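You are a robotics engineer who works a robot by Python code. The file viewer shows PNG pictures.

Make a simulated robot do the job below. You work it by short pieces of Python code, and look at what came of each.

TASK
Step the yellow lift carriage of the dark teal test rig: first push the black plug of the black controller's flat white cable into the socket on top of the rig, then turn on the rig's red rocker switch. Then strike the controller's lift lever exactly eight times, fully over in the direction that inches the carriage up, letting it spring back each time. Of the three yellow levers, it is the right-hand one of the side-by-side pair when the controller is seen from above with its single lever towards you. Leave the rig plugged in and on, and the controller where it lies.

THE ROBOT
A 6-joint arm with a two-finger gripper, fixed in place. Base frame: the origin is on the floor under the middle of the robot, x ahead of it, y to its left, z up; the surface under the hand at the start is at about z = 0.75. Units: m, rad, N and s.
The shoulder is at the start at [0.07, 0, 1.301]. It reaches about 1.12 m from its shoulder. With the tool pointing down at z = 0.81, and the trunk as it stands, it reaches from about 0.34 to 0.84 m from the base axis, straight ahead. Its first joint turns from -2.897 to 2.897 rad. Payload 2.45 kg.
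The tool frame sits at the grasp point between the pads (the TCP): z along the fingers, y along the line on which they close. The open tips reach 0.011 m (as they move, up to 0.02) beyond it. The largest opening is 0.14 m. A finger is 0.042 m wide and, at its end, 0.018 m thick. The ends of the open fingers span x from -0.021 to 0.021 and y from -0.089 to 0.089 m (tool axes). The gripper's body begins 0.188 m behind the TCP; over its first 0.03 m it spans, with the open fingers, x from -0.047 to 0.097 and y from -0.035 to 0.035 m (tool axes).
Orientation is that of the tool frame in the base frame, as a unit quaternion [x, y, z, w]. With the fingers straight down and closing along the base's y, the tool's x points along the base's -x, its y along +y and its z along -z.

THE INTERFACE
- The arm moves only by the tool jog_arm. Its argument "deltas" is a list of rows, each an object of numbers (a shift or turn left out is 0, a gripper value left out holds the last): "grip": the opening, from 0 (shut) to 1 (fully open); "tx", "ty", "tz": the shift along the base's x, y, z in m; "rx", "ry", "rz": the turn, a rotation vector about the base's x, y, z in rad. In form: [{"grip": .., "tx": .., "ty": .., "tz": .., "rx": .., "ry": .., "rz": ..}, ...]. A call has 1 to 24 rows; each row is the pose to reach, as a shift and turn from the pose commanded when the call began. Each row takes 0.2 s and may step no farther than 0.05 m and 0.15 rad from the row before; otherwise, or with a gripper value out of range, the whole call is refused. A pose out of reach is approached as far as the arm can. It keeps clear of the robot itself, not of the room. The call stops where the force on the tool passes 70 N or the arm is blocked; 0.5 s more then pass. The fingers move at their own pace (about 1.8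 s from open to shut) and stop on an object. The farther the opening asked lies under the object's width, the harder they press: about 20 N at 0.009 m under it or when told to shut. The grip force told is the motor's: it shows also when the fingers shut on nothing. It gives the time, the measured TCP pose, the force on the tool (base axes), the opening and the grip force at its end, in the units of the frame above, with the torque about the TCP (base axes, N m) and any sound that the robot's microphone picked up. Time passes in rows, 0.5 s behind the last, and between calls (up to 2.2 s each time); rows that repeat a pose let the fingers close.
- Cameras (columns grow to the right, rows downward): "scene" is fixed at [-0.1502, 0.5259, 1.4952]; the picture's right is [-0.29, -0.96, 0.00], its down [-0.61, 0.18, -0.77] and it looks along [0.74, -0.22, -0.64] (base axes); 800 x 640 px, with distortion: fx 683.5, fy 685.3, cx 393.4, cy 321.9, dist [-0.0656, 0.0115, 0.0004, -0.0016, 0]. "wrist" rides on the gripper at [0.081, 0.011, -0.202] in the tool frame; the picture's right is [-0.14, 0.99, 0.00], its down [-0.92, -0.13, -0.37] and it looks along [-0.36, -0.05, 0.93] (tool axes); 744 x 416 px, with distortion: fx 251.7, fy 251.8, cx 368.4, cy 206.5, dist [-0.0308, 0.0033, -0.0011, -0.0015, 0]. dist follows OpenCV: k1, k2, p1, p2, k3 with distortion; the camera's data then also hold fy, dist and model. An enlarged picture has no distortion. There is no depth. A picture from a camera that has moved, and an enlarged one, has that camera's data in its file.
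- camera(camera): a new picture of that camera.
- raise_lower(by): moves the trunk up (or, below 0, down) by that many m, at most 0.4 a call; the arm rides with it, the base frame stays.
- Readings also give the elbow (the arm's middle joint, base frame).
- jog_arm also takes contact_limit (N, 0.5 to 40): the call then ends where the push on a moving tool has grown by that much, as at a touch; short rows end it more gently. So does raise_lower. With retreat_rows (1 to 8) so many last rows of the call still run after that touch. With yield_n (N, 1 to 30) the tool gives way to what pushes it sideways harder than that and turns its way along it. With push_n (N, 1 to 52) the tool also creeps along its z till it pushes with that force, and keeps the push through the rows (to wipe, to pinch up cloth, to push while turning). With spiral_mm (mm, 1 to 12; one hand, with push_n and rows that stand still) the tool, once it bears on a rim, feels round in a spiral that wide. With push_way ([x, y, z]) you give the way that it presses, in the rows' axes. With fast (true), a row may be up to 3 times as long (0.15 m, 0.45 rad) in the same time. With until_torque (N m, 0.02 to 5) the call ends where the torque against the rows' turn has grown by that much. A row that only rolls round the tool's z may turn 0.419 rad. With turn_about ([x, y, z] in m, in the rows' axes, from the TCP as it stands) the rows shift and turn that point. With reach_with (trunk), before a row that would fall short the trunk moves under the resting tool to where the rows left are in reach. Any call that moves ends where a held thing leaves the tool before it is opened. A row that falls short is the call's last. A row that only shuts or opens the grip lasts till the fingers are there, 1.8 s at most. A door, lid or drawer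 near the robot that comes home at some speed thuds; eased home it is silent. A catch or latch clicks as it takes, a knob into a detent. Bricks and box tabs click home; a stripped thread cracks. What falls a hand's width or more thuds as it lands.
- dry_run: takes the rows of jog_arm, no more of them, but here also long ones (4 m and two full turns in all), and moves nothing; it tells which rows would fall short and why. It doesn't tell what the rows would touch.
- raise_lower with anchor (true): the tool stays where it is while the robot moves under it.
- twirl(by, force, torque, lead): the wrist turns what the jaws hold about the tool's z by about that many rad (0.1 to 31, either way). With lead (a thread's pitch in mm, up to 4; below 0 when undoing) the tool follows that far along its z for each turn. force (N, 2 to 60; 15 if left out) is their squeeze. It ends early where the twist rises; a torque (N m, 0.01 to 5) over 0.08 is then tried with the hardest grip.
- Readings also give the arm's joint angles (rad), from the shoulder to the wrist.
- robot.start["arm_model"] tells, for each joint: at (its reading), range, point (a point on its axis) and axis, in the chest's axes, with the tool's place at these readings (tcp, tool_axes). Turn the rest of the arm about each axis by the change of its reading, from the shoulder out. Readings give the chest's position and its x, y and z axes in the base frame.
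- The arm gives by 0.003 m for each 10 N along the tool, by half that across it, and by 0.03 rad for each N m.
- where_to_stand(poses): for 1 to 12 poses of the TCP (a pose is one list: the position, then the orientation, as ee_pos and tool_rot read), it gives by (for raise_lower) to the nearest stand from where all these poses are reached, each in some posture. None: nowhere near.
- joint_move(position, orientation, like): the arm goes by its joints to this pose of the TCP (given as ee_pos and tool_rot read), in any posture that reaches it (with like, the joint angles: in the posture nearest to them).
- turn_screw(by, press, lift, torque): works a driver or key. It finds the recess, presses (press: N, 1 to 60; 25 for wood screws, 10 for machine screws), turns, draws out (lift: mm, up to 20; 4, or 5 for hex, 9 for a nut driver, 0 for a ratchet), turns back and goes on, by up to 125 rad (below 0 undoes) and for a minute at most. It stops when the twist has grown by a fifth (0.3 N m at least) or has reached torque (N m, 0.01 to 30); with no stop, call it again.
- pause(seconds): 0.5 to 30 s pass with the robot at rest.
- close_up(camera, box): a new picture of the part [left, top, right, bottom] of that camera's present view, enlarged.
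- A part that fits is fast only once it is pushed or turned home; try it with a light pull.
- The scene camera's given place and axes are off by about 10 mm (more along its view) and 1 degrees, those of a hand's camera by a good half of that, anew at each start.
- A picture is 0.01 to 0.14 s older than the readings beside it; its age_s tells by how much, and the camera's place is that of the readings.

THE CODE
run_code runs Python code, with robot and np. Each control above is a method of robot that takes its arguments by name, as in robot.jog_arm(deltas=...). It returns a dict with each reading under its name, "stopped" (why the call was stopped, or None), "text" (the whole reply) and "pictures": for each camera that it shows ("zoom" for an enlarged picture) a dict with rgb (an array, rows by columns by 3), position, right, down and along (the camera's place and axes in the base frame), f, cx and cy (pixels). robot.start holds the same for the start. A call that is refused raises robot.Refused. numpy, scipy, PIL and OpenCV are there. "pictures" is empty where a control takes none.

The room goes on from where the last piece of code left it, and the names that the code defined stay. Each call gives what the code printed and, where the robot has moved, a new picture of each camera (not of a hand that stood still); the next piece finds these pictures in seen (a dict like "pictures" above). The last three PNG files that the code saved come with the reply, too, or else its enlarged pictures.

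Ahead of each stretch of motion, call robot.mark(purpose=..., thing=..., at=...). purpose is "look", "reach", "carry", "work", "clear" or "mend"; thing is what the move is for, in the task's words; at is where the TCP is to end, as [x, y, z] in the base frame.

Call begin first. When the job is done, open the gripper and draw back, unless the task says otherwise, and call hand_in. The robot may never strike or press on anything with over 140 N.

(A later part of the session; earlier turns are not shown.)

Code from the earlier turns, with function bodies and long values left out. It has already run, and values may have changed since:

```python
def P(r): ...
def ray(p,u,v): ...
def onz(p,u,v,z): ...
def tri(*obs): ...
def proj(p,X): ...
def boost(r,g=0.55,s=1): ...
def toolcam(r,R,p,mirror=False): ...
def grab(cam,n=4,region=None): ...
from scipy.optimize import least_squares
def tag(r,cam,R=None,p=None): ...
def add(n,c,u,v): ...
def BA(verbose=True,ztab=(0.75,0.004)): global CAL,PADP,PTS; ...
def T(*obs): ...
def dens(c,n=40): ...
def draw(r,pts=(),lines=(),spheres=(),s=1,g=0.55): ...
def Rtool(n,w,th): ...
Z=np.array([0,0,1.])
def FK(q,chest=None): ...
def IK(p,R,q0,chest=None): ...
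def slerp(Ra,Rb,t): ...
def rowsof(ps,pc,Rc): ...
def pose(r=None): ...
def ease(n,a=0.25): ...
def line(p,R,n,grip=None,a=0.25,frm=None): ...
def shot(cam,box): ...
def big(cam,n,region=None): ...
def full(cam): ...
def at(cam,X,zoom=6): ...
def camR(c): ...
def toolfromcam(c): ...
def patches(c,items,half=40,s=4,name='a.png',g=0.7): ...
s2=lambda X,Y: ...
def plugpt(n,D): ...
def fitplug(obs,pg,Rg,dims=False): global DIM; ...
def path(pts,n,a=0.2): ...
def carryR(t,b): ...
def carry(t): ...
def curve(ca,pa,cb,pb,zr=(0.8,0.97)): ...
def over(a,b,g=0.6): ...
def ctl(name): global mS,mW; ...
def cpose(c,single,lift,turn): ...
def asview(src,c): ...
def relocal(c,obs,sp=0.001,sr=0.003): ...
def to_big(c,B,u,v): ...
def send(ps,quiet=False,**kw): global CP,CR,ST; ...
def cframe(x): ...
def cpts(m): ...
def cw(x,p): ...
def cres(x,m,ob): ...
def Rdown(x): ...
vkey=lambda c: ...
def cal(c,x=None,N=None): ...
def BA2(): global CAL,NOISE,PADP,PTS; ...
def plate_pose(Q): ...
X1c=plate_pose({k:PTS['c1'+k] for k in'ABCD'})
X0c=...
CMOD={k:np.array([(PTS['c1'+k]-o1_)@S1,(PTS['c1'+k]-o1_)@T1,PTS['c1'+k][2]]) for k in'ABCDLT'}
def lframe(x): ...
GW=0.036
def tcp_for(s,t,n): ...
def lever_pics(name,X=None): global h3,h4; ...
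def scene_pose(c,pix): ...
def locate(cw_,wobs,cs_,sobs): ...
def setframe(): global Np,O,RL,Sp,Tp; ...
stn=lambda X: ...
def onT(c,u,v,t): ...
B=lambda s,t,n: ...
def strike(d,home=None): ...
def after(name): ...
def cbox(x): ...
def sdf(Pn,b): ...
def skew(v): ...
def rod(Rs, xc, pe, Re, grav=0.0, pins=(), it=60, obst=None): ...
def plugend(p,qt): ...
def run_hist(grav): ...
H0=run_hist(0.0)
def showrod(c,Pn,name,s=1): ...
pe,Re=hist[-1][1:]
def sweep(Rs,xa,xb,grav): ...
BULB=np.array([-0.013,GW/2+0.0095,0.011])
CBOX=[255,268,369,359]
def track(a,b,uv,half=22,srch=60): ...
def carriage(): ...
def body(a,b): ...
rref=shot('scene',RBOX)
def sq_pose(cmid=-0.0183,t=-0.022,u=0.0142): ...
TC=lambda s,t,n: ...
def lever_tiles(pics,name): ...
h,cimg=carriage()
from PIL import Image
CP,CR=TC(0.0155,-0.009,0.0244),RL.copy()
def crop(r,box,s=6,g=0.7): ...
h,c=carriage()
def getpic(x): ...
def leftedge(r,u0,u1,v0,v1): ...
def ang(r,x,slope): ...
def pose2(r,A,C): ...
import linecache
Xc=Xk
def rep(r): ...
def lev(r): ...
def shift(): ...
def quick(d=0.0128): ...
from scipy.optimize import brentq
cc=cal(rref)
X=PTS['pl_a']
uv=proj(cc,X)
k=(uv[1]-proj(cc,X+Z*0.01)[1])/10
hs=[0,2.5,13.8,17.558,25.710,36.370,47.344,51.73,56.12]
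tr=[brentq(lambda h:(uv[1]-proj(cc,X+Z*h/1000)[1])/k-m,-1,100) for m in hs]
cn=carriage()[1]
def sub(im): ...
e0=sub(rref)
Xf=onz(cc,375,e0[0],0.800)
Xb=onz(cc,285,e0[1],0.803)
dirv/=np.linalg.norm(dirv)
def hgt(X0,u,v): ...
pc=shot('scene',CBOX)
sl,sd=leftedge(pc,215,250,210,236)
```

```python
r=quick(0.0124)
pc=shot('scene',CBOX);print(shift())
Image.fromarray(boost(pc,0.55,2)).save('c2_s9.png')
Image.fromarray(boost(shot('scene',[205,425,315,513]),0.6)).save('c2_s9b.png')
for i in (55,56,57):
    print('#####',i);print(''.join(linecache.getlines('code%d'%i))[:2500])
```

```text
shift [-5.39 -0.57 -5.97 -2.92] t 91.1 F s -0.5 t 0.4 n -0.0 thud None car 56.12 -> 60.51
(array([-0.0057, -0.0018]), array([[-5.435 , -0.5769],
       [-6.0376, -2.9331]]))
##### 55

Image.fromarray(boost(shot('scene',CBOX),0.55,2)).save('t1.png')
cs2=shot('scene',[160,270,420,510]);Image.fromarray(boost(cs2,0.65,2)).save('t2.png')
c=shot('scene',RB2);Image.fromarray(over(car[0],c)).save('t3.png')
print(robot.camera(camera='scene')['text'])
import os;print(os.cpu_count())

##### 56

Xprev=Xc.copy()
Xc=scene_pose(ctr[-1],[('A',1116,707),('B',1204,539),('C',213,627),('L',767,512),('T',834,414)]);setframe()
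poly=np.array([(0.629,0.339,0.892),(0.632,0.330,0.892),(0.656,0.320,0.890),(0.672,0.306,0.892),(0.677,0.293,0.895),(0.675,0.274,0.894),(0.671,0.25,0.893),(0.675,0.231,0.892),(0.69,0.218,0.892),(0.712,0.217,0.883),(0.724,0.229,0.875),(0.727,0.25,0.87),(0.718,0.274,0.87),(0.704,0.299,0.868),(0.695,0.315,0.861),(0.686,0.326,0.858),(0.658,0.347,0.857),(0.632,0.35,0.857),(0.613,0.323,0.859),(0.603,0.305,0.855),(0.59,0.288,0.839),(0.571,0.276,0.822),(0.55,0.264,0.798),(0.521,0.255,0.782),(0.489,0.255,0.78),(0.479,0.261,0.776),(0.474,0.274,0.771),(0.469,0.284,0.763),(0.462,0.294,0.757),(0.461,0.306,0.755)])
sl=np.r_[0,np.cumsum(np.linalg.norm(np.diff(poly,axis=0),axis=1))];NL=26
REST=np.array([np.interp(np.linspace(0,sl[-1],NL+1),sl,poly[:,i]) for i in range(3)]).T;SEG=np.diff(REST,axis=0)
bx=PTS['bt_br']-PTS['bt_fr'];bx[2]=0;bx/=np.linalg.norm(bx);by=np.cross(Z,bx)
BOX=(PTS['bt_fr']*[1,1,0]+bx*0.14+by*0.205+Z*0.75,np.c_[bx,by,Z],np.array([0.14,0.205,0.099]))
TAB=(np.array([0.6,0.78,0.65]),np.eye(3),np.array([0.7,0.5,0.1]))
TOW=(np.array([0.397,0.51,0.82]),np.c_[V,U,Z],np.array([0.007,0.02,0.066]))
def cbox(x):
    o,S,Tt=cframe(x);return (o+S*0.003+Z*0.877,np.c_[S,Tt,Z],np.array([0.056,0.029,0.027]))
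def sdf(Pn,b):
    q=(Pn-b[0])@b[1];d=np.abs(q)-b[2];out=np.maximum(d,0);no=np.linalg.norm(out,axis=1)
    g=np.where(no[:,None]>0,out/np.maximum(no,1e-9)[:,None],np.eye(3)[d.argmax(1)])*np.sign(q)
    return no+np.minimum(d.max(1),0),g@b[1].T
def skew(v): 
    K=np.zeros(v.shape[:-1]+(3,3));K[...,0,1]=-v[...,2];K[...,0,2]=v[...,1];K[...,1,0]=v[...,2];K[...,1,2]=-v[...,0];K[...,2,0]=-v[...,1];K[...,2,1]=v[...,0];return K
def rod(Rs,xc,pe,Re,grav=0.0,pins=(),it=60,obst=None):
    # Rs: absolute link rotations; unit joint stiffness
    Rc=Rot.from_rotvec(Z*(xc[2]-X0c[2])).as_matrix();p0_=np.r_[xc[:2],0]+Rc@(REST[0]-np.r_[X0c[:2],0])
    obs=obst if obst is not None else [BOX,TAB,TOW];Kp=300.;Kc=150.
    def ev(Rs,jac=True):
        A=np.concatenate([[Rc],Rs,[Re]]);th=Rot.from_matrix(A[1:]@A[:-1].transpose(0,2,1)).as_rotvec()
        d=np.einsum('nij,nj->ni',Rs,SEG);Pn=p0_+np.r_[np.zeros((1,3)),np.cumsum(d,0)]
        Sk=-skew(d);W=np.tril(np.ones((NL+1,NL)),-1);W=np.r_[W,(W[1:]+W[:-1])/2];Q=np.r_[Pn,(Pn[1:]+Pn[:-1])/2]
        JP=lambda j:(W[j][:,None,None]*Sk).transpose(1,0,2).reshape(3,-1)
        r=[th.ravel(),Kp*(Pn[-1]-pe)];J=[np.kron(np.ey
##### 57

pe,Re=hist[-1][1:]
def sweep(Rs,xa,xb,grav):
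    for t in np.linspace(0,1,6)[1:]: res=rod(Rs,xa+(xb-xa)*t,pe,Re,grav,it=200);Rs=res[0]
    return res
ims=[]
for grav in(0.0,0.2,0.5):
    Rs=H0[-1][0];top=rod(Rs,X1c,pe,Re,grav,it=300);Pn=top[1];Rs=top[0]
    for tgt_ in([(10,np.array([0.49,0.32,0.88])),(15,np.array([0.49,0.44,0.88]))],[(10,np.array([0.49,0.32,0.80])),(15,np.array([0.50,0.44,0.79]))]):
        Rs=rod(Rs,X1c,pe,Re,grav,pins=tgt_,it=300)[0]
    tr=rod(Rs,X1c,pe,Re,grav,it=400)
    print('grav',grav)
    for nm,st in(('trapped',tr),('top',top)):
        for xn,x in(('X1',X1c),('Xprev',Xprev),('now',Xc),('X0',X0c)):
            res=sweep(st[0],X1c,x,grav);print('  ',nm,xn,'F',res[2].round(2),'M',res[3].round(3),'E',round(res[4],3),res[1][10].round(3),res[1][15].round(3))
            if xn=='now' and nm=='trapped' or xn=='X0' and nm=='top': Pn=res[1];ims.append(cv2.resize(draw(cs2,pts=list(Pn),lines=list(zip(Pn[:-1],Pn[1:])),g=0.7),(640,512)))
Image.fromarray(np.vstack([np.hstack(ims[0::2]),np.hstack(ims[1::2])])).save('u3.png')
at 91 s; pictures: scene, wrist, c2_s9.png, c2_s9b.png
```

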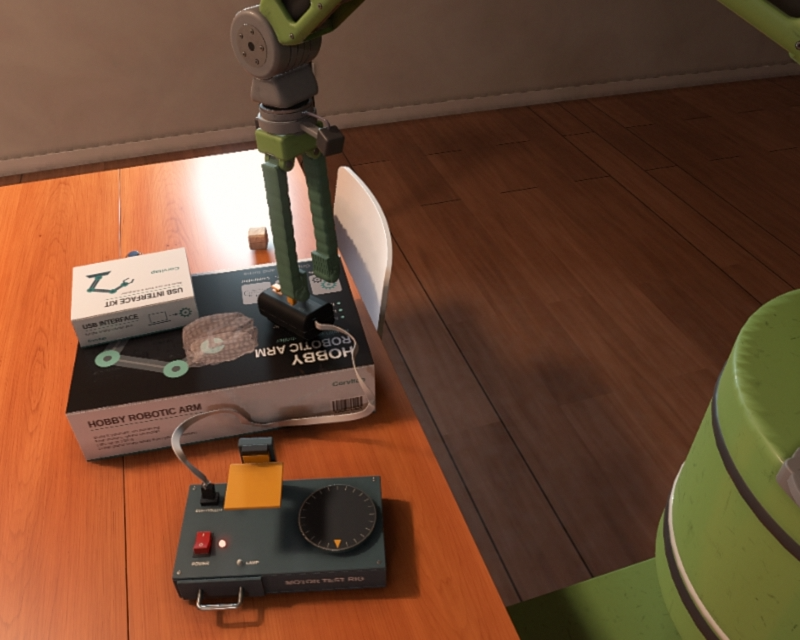

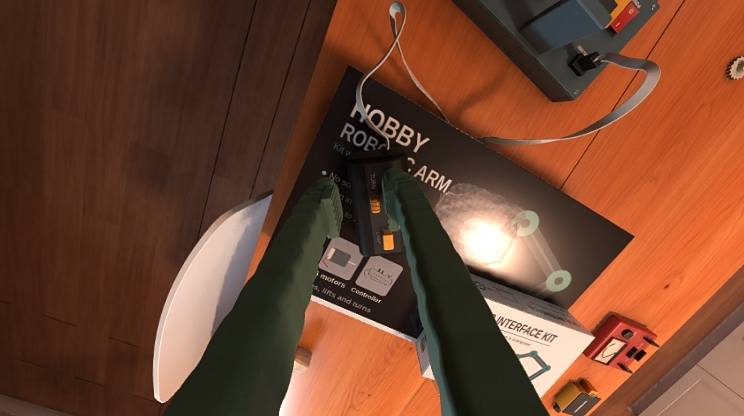

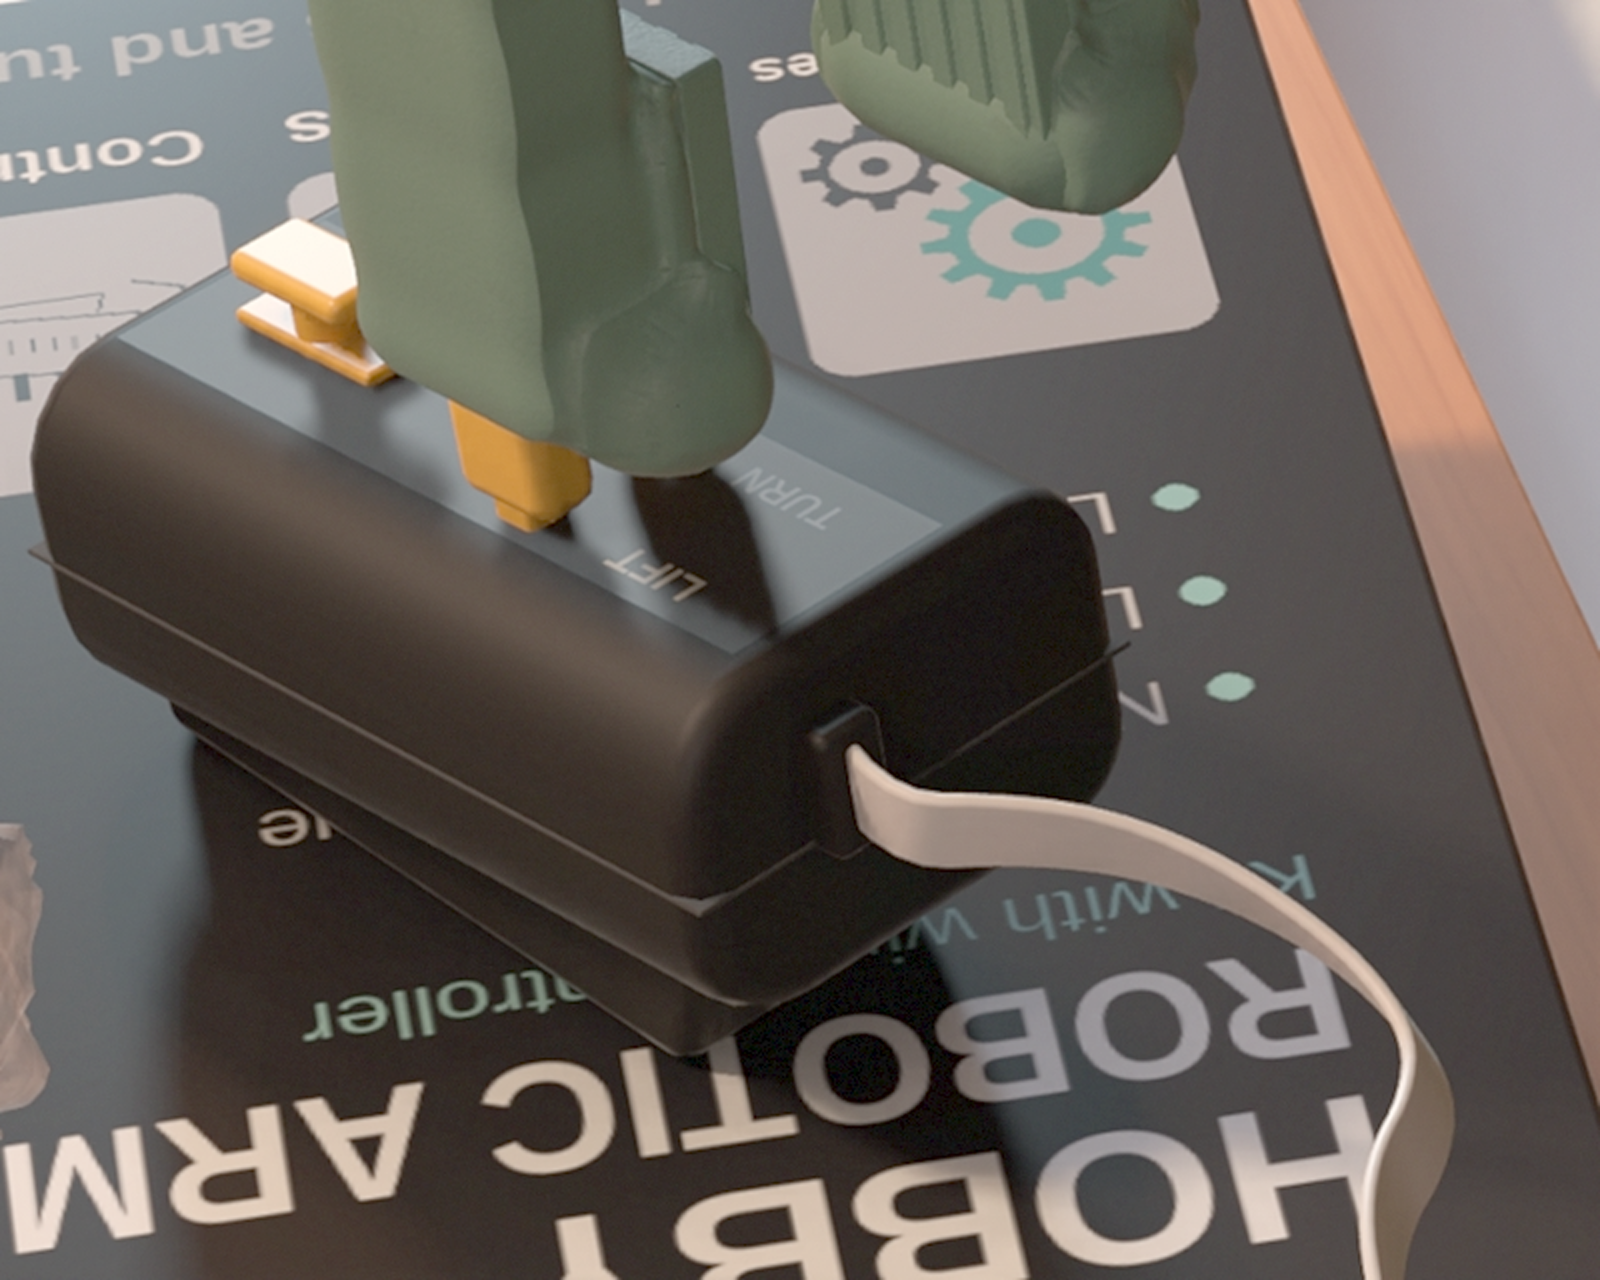

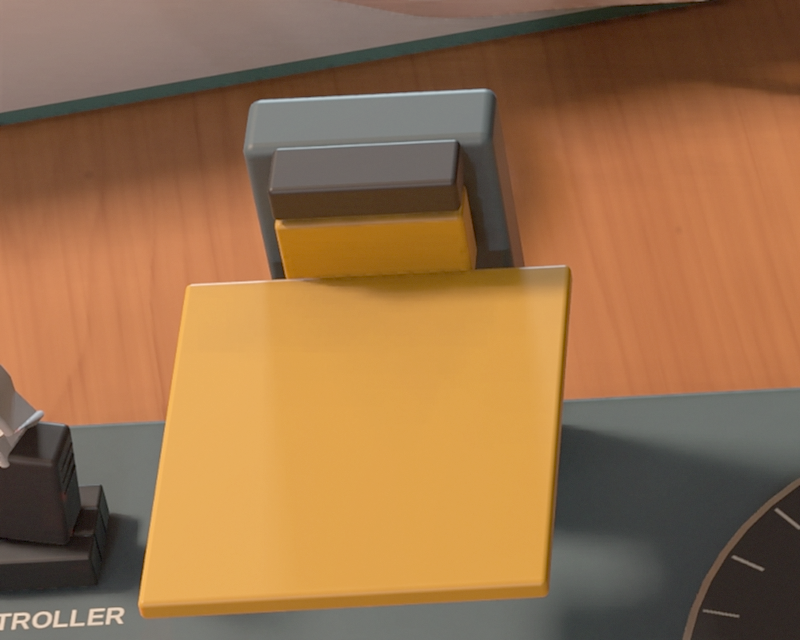

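```python
Xc=scene_pose(pc,[('A',731,654),('B',941,524),('C',115,338)]);setframe()
import time
t_=time.time();grav=0.1
Rs=H0[-1][0];Rs=rod(Rs,X1c,pe,Re,grav,it=300)[0]
for tgt_ in([(10,np.array([0.49,0.32,0.88])),(15,np.array([0.49,0.44,0.88]))],[(10,np.array([0.49,0.32,0.80])),(15,np.array([0.50,0.44,0.79]))]):
    Rs=rod(Rs,X1c,pe,Re,grav,pins=tgt_,it=300)[0]
Rs=rod(Rs,X1c,pe,Re,grav,it=400)[0]
cur=sweep(Rs,X1c,Xc,grav);print('now',cur[2].round(2),cur[3].round(3))
base=sweep(cur[0],Xc,X0c,grav);print('X0',base[2].round(2),base[3].round(3),time.time()-t_)
for nm,x in(('sprang',[0.6154,0.4061,np.radians(-91.8)]),('X1',X1c)):
    res=rod(base[0],np.array(x),pe,Re,grav,it=200);print(nm,res[2].round(2),res[3].round(3))
for dx,dy,da in[(-0.015,0,0),(-0.015,0,-10),(0,0.015,0),(0,-0.015,0),(0.015,0,0),(0,0,10),(0,0,20),(0,0,-10),(-0.012,0.012,-5),(-0.025,0,-5)]:
    res=rod(base[0],X0c+[dx,dy,np.radians(da)],pe,Re,grav,it=200);print(dx,dy,da,res[2].round(2),res[3].round(3))
    if time.time()-t_>100: break
cs3=shot('scene',[160,270,420,510]);Pn=cur[1]
Image.fromarray(draw(cs3,pts=list(Pn),lines=list(zip(Pn[:-1],Pn[1:])),g=0.7,s=2)).save('c2_cab.png')
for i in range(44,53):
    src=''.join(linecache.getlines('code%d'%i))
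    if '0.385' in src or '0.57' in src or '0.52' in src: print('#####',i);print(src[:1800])
```

```text
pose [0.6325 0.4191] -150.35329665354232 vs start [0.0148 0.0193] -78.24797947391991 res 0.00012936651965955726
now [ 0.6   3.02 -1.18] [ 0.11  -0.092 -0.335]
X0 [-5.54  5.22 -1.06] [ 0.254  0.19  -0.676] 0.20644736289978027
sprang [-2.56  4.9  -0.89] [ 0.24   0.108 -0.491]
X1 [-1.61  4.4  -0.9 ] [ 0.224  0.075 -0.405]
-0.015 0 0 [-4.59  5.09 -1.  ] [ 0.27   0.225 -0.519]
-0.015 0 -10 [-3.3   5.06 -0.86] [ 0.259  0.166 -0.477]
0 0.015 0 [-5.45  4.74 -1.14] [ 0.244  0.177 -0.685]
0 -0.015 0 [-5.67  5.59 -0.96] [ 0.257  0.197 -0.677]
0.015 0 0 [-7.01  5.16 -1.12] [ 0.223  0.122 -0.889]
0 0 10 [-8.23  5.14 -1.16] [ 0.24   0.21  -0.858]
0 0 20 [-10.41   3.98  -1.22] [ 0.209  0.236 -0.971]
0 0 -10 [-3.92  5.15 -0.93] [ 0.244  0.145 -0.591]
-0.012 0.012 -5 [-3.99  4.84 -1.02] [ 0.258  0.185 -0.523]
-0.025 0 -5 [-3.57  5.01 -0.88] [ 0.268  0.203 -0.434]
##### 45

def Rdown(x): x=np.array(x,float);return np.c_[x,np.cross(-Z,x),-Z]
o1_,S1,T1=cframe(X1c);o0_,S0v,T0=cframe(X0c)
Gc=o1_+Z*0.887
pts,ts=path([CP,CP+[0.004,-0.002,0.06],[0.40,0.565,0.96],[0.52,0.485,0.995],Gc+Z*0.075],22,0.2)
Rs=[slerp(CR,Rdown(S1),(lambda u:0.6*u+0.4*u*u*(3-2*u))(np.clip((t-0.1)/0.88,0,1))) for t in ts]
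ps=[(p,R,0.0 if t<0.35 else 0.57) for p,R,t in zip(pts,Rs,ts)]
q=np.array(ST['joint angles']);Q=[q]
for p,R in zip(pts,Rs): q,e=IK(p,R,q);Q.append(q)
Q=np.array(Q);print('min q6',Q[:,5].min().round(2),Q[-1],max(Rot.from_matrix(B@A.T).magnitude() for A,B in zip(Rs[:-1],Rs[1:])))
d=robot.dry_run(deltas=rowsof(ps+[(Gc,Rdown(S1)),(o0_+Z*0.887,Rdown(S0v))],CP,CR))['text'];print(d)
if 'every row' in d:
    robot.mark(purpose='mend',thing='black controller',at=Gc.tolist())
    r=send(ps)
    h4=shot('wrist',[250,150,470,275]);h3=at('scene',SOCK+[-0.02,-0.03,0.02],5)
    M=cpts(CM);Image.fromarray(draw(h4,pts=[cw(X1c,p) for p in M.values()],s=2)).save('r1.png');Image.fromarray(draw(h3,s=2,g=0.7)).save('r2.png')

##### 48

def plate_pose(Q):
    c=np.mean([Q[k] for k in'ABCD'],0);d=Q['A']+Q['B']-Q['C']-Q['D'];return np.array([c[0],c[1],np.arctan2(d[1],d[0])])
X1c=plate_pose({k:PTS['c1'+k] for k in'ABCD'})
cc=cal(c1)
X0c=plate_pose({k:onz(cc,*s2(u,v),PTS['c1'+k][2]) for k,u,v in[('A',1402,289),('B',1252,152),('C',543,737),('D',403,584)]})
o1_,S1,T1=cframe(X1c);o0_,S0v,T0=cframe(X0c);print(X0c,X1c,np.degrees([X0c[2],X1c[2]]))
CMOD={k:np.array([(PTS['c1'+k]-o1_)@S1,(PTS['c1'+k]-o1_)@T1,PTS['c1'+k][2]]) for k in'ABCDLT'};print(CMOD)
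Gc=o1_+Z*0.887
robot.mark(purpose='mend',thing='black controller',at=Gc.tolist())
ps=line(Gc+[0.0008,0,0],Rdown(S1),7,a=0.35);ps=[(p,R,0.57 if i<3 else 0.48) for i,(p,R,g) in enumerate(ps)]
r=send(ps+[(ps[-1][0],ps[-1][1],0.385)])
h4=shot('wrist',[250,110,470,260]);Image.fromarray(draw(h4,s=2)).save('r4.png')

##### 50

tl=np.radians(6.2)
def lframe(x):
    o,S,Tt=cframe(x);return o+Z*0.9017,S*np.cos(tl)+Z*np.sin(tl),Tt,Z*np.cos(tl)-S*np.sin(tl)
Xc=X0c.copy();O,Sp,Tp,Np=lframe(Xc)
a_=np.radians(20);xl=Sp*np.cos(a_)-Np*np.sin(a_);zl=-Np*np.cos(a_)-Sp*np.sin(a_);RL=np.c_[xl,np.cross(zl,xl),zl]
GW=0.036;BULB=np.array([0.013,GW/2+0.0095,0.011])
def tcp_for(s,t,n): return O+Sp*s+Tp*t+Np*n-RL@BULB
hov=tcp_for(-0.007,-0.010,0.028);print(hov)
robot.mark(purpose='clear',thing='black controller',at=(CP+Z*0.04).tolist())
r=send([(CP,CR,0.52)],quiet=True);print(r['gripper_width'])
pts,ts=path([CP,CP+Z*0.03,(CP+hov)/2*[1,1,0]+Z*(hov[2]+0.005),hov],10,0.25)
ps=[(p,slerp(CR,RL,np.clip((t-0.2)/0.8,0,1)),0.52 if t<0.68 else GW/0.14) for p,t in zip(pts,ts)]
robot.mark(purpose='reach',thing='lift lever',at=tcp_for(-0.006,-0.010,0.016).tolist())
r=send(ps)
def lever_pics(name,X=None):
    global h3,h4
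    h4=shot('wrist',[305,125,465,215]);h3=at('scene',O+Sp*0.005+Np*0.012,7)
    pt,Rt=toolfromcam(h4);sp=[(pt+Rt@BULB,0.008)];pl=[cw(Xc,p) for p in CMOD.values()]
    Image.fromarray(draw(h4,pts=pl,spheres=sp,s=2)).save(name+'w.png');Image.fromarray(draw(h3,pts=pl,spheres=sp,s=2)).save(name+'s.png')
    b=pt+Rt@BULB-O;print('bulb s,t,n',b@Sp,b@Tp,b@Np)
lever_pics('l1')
at 91 s; pictures: c2_cab.png
```

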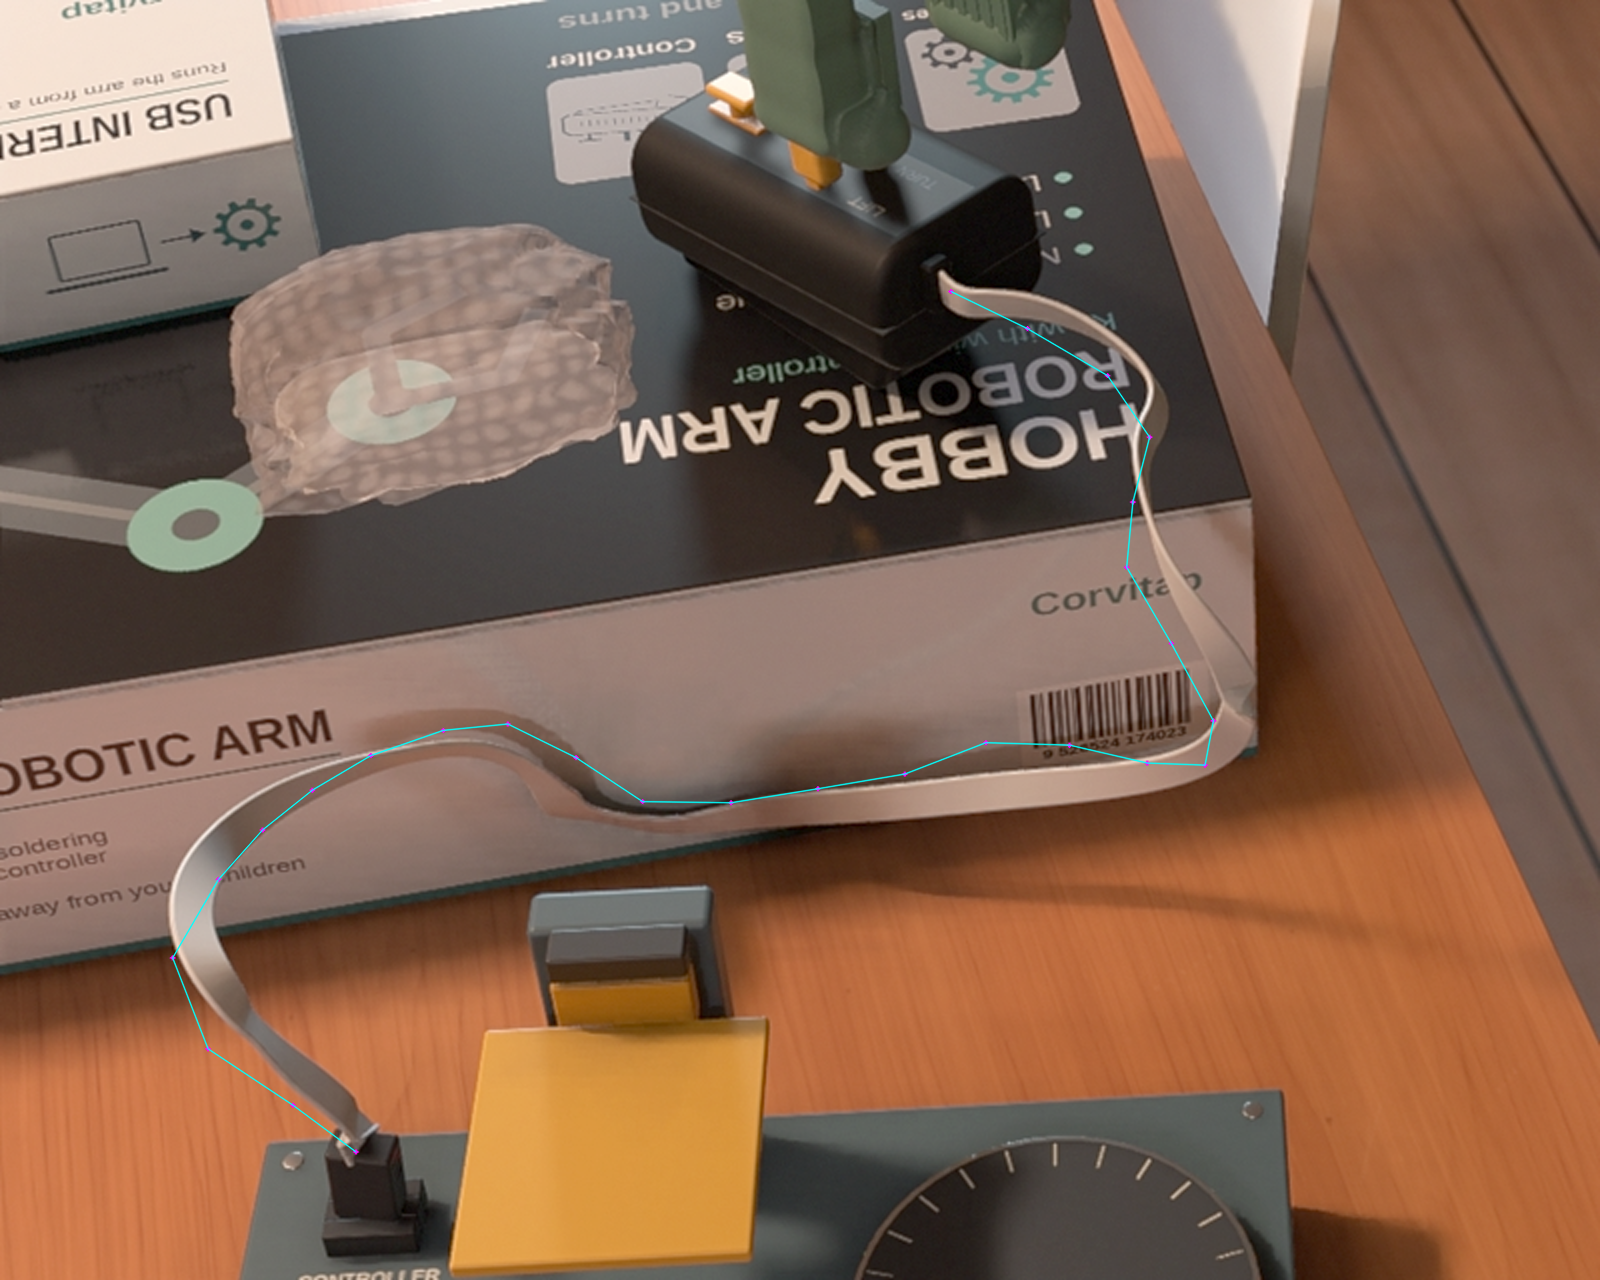

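```python
oc,Sc_,Tc_=cframe(Xc);XT=X0c+[-0.020,0.002,np.radians(-7)];ot,St_,Tt_=cframe(XT)
res=rod(base[0],XT,pe,Re,grav,it=200);print(res[2].round(2),res[3].round(3))
Gc=oc+Z*0.887+[0.0008,0,0];hov=Gc+Z*0.066
pts,ts=path([CP,CP+Z*0.010+(hov-CP)*[0.3,0.3,0],hov],6,0.3)
ps=[(p,slerp(CR,Rdown(Sc_),t),0.55 if i>0 else GW/0.14) for i,(p,t) in enumerate(zip(pts,ts))]
for p,R,g in ps: print(stn(p+R@BULB).round(4),stn(p+R@(BULB*[-1,1,1])).round(4))
d=robot.dry_run(deltas=rowsof(ps+[(Gc,Rdown(Sc_)),(ot+Z*0.887,Rdown(St_)),(ot+Z*0.98,Rdown(St_))],CP,CR))['text'];print(d)
if 'every row' in d:
    robot.mark(purpose='mend',thing='black controller',at=Gc.tolist())
    r=send(ps)
    h4=shot('wrist',[250,130,490,264]);Image.fromarray(draw(h4,pts=[cw(Xc,p) for p in CMOD.values()],s=2)).save('c2_g1.png')
```

```text
[-3.49  5.   -0.88] [ 0.263  0.186 -0.459]
[ 0.0131 -0.0098  0.029 ] [ 0.039  -0.0091  0.0275]
[ 0.01   -0.0124  0.0349] [ 0.036  -0.0119  0.0331]
[ 0.0052 -0.0163  0.0396] [ 0.0311 -0.0159  0.0375]
[-0.0012 -0.0211  0.0414] [ 0.0247 -0.021   0.039 ]
[-0.0072 -0.0256  0.0416] [ 0.0186 -0.0255  0.0389]
[-0.0093 -0.0271  0.0415] [ 0.0166 -0.0271  0.0387]
every row is in reach
time_s: 92.8
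ee_pos: [0.6308, 0.4186, 0.9529]
tool_rot: [-0.255, 0.967, -0.004, 0.0]
ft_force: [0.1, 0.2, 0.4]
ft_torque: [0.02, -0.02, 0.04]
gripper_width: 0.0772
finger_force: 0.0
joint angles: [-0.644, 1.026, 0.0, 1.222, -0.009, 0.895, 0.133]
elbow: [0.3689, 0.2256, 1.4807]
joints allow a turn about the tool's z of: [2.793, -3.142]
trunk travel left (down, up): [-0.111, 0.119]
chest position: [0.0398, 0.0, 1.3012]
chest axes: [[1.0, 0.0, 0.0], [0.0, 1.0, 0.0], [0.0, 0.0, 1.0]]
stopped: None | err [-0.0025 -0.0005 -0.0001] [-0.0077 -0.002  -0.0018]
at 93 s; pictures: scene, wrist, c2_g1.png
```

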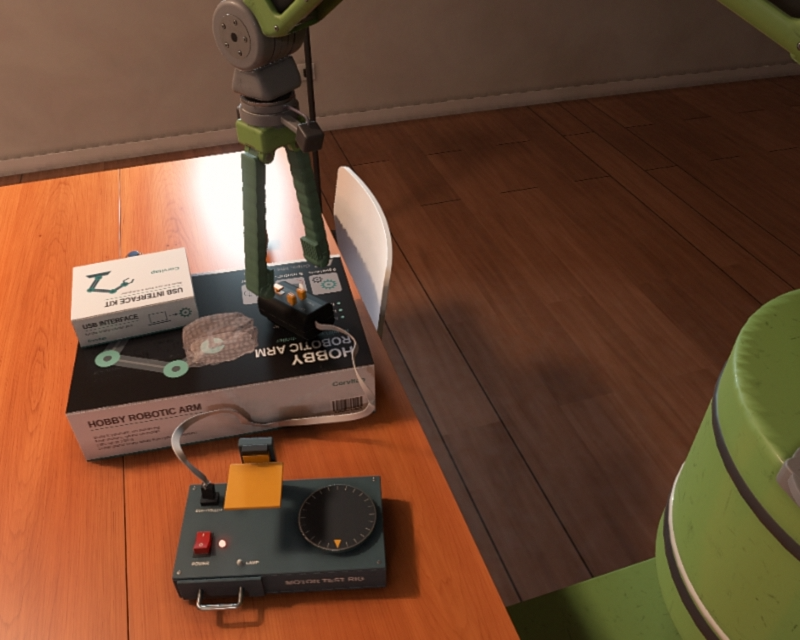

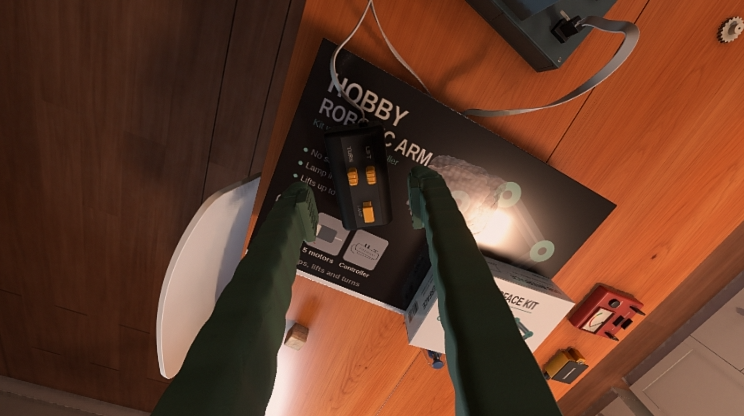

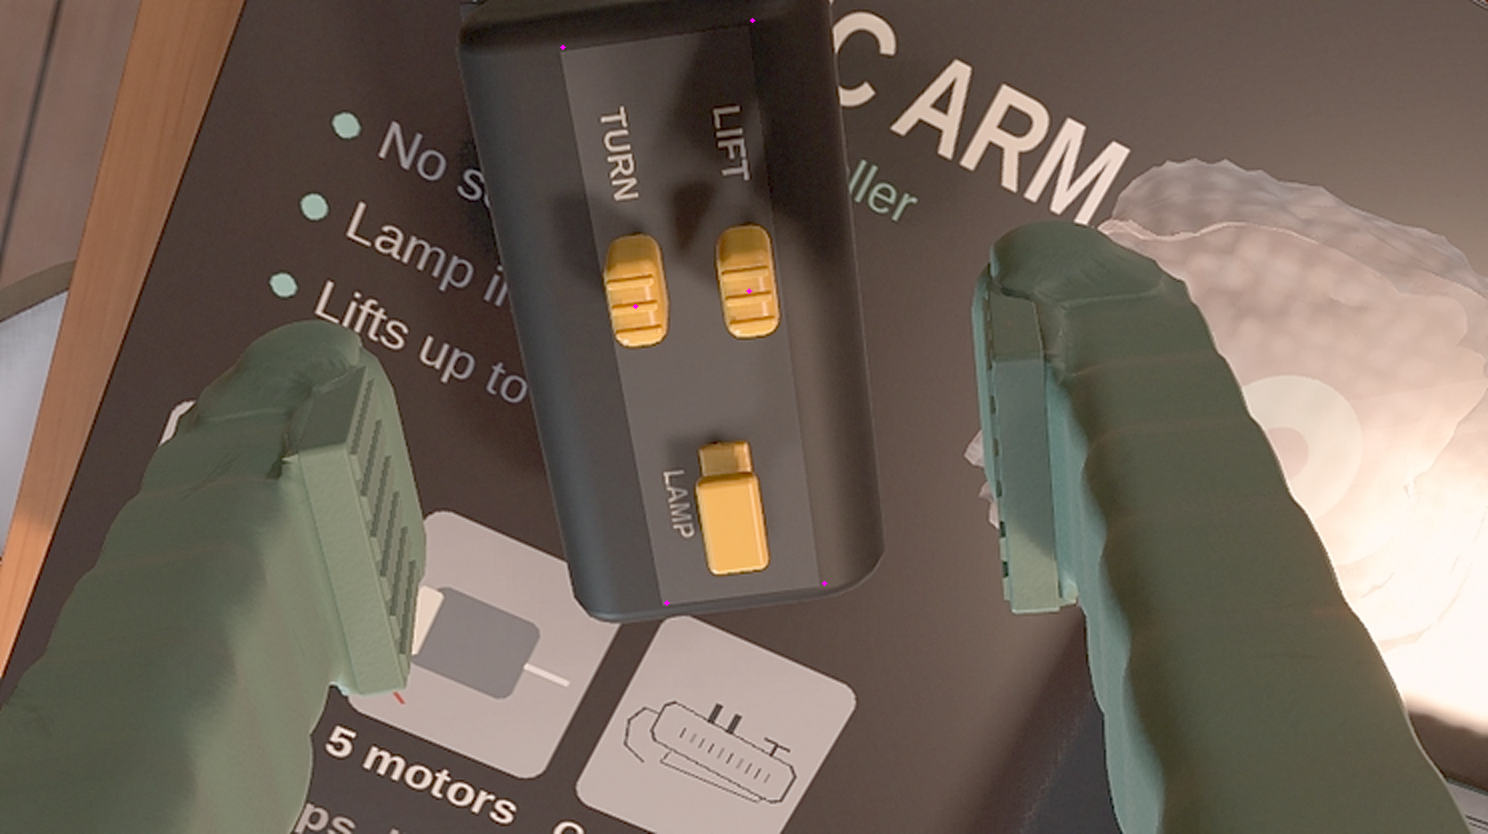

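```python
robot.mark(purpose='mend',thing='black controller',at=Gc.tolist())
ps=line(Gc+[0.0006,0,0],Rdown(Sc_),6,a=0.35);ps=[(p,R,0.55 if i<3 else 0.48) for i,(p,R,g) in enumerate(ps)]
r=send(ps+[(ps[-1][0],ps[-1][1],0.385)],quiet=True);print(r['gripper_width'],r['finger_force'],r['ft_force'],r['stopped'])
if 0.054<r['gripper_width']<0.062 and r['finger_force']>3 and np.linalg.norm(r['ft_force'])<8:
    goal=ot+Z*0.887+[0.0014,0,0]
    robot.mark(purpose='mend',thing='black controller',at=goal.tolist())
    r=send(line(goal,Rdown(St_),13,a=0.25),contact_limit=8)
    g2=shot('scene',[250,262,390,374]);Image.fromarray(draw(g2,pts=[cw(XT,p) for p in CMOD.values()],s=2)).save('c2_g2.png')
    print(carriage()[0])
```

```text
0.0577 8.2 [-0.1, 0.1, -0.7] None
time_s: 98.0
ee_pos: [0.5972, 0.4007, 0.8863]
tool_rot: [0.771, -0.637, 0.003, -0.002]
ft_force: [0.1, -0.4, -0.7]
ft_torque: [0.0, -0.04, 0.02]
gripper_width: 0.0583
finger_force: 8.5
joint angles: [-0.653, 1.051, 0.0, 1.386, -0.009, 0.7, -1.101]
elbow: [0.372, 0.2312, 1.474]
joints allow a turn about the tool's z of: [4.014, -1.92]
trunk travel left (down, up): [-0.111, 0.119]
chest position: [0.04, 0.0002, 1.3012]
chest axes: [[1.0, 0.0, -0.0002], [0.0, 1.0, -0.0002], [0.0002, 0.0002, 1.0]]
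stopped: None | err [-0.0018 -0.0011 -0.0007] [-0.0007 -0.0072 -0.0004]
60.512715640834216
at 98 s; pictures: scene, wrist, c2_g2.png
```

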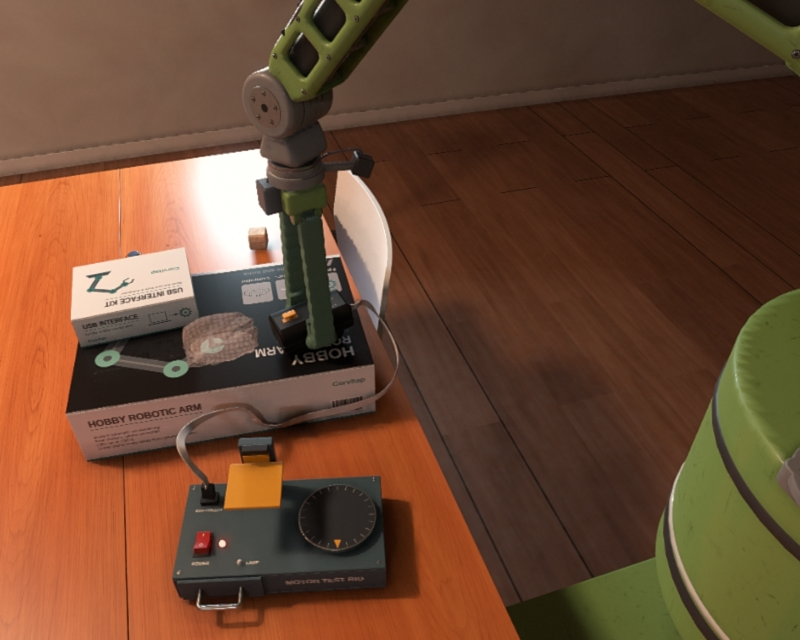

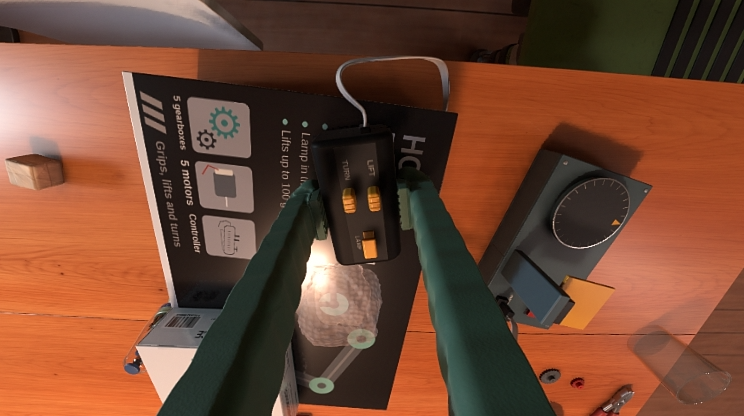

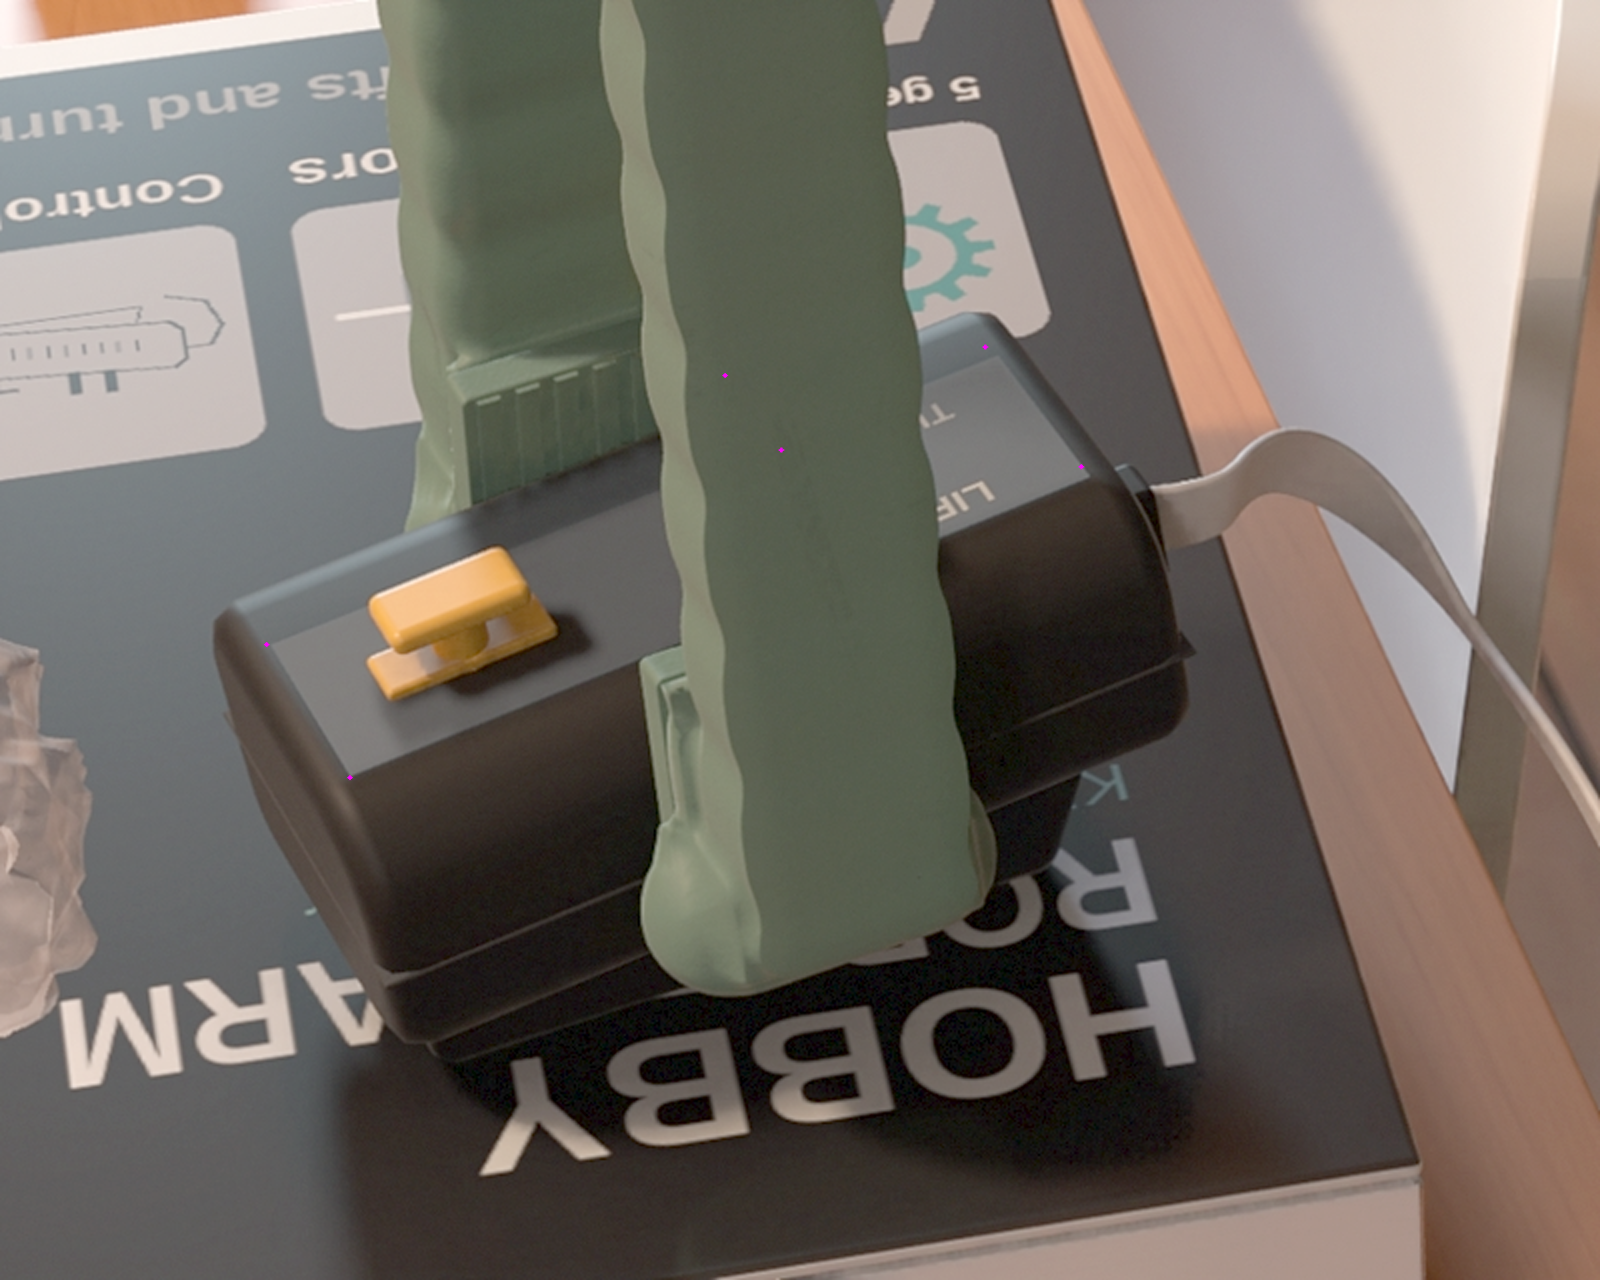

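```python
robot.mark(purpose='clear',thing='black controller',at=(CP+Z*0.16).tolist())
r=send([(CP,CR,0.6)],quiet=True);print(r['time_s'],r['gripper_width'],r.get('heard'))
g3=shot('scene',[250,262,390,374]);Image.fromarray(draw(g3,pts=[cw(XT,p) for p in CMOD.values()],s=2)).save('c2_g3.png')
```

```text
98.9 0.0843 None
at 99 s; pictures: scene, wrist, c2_g3.png
```

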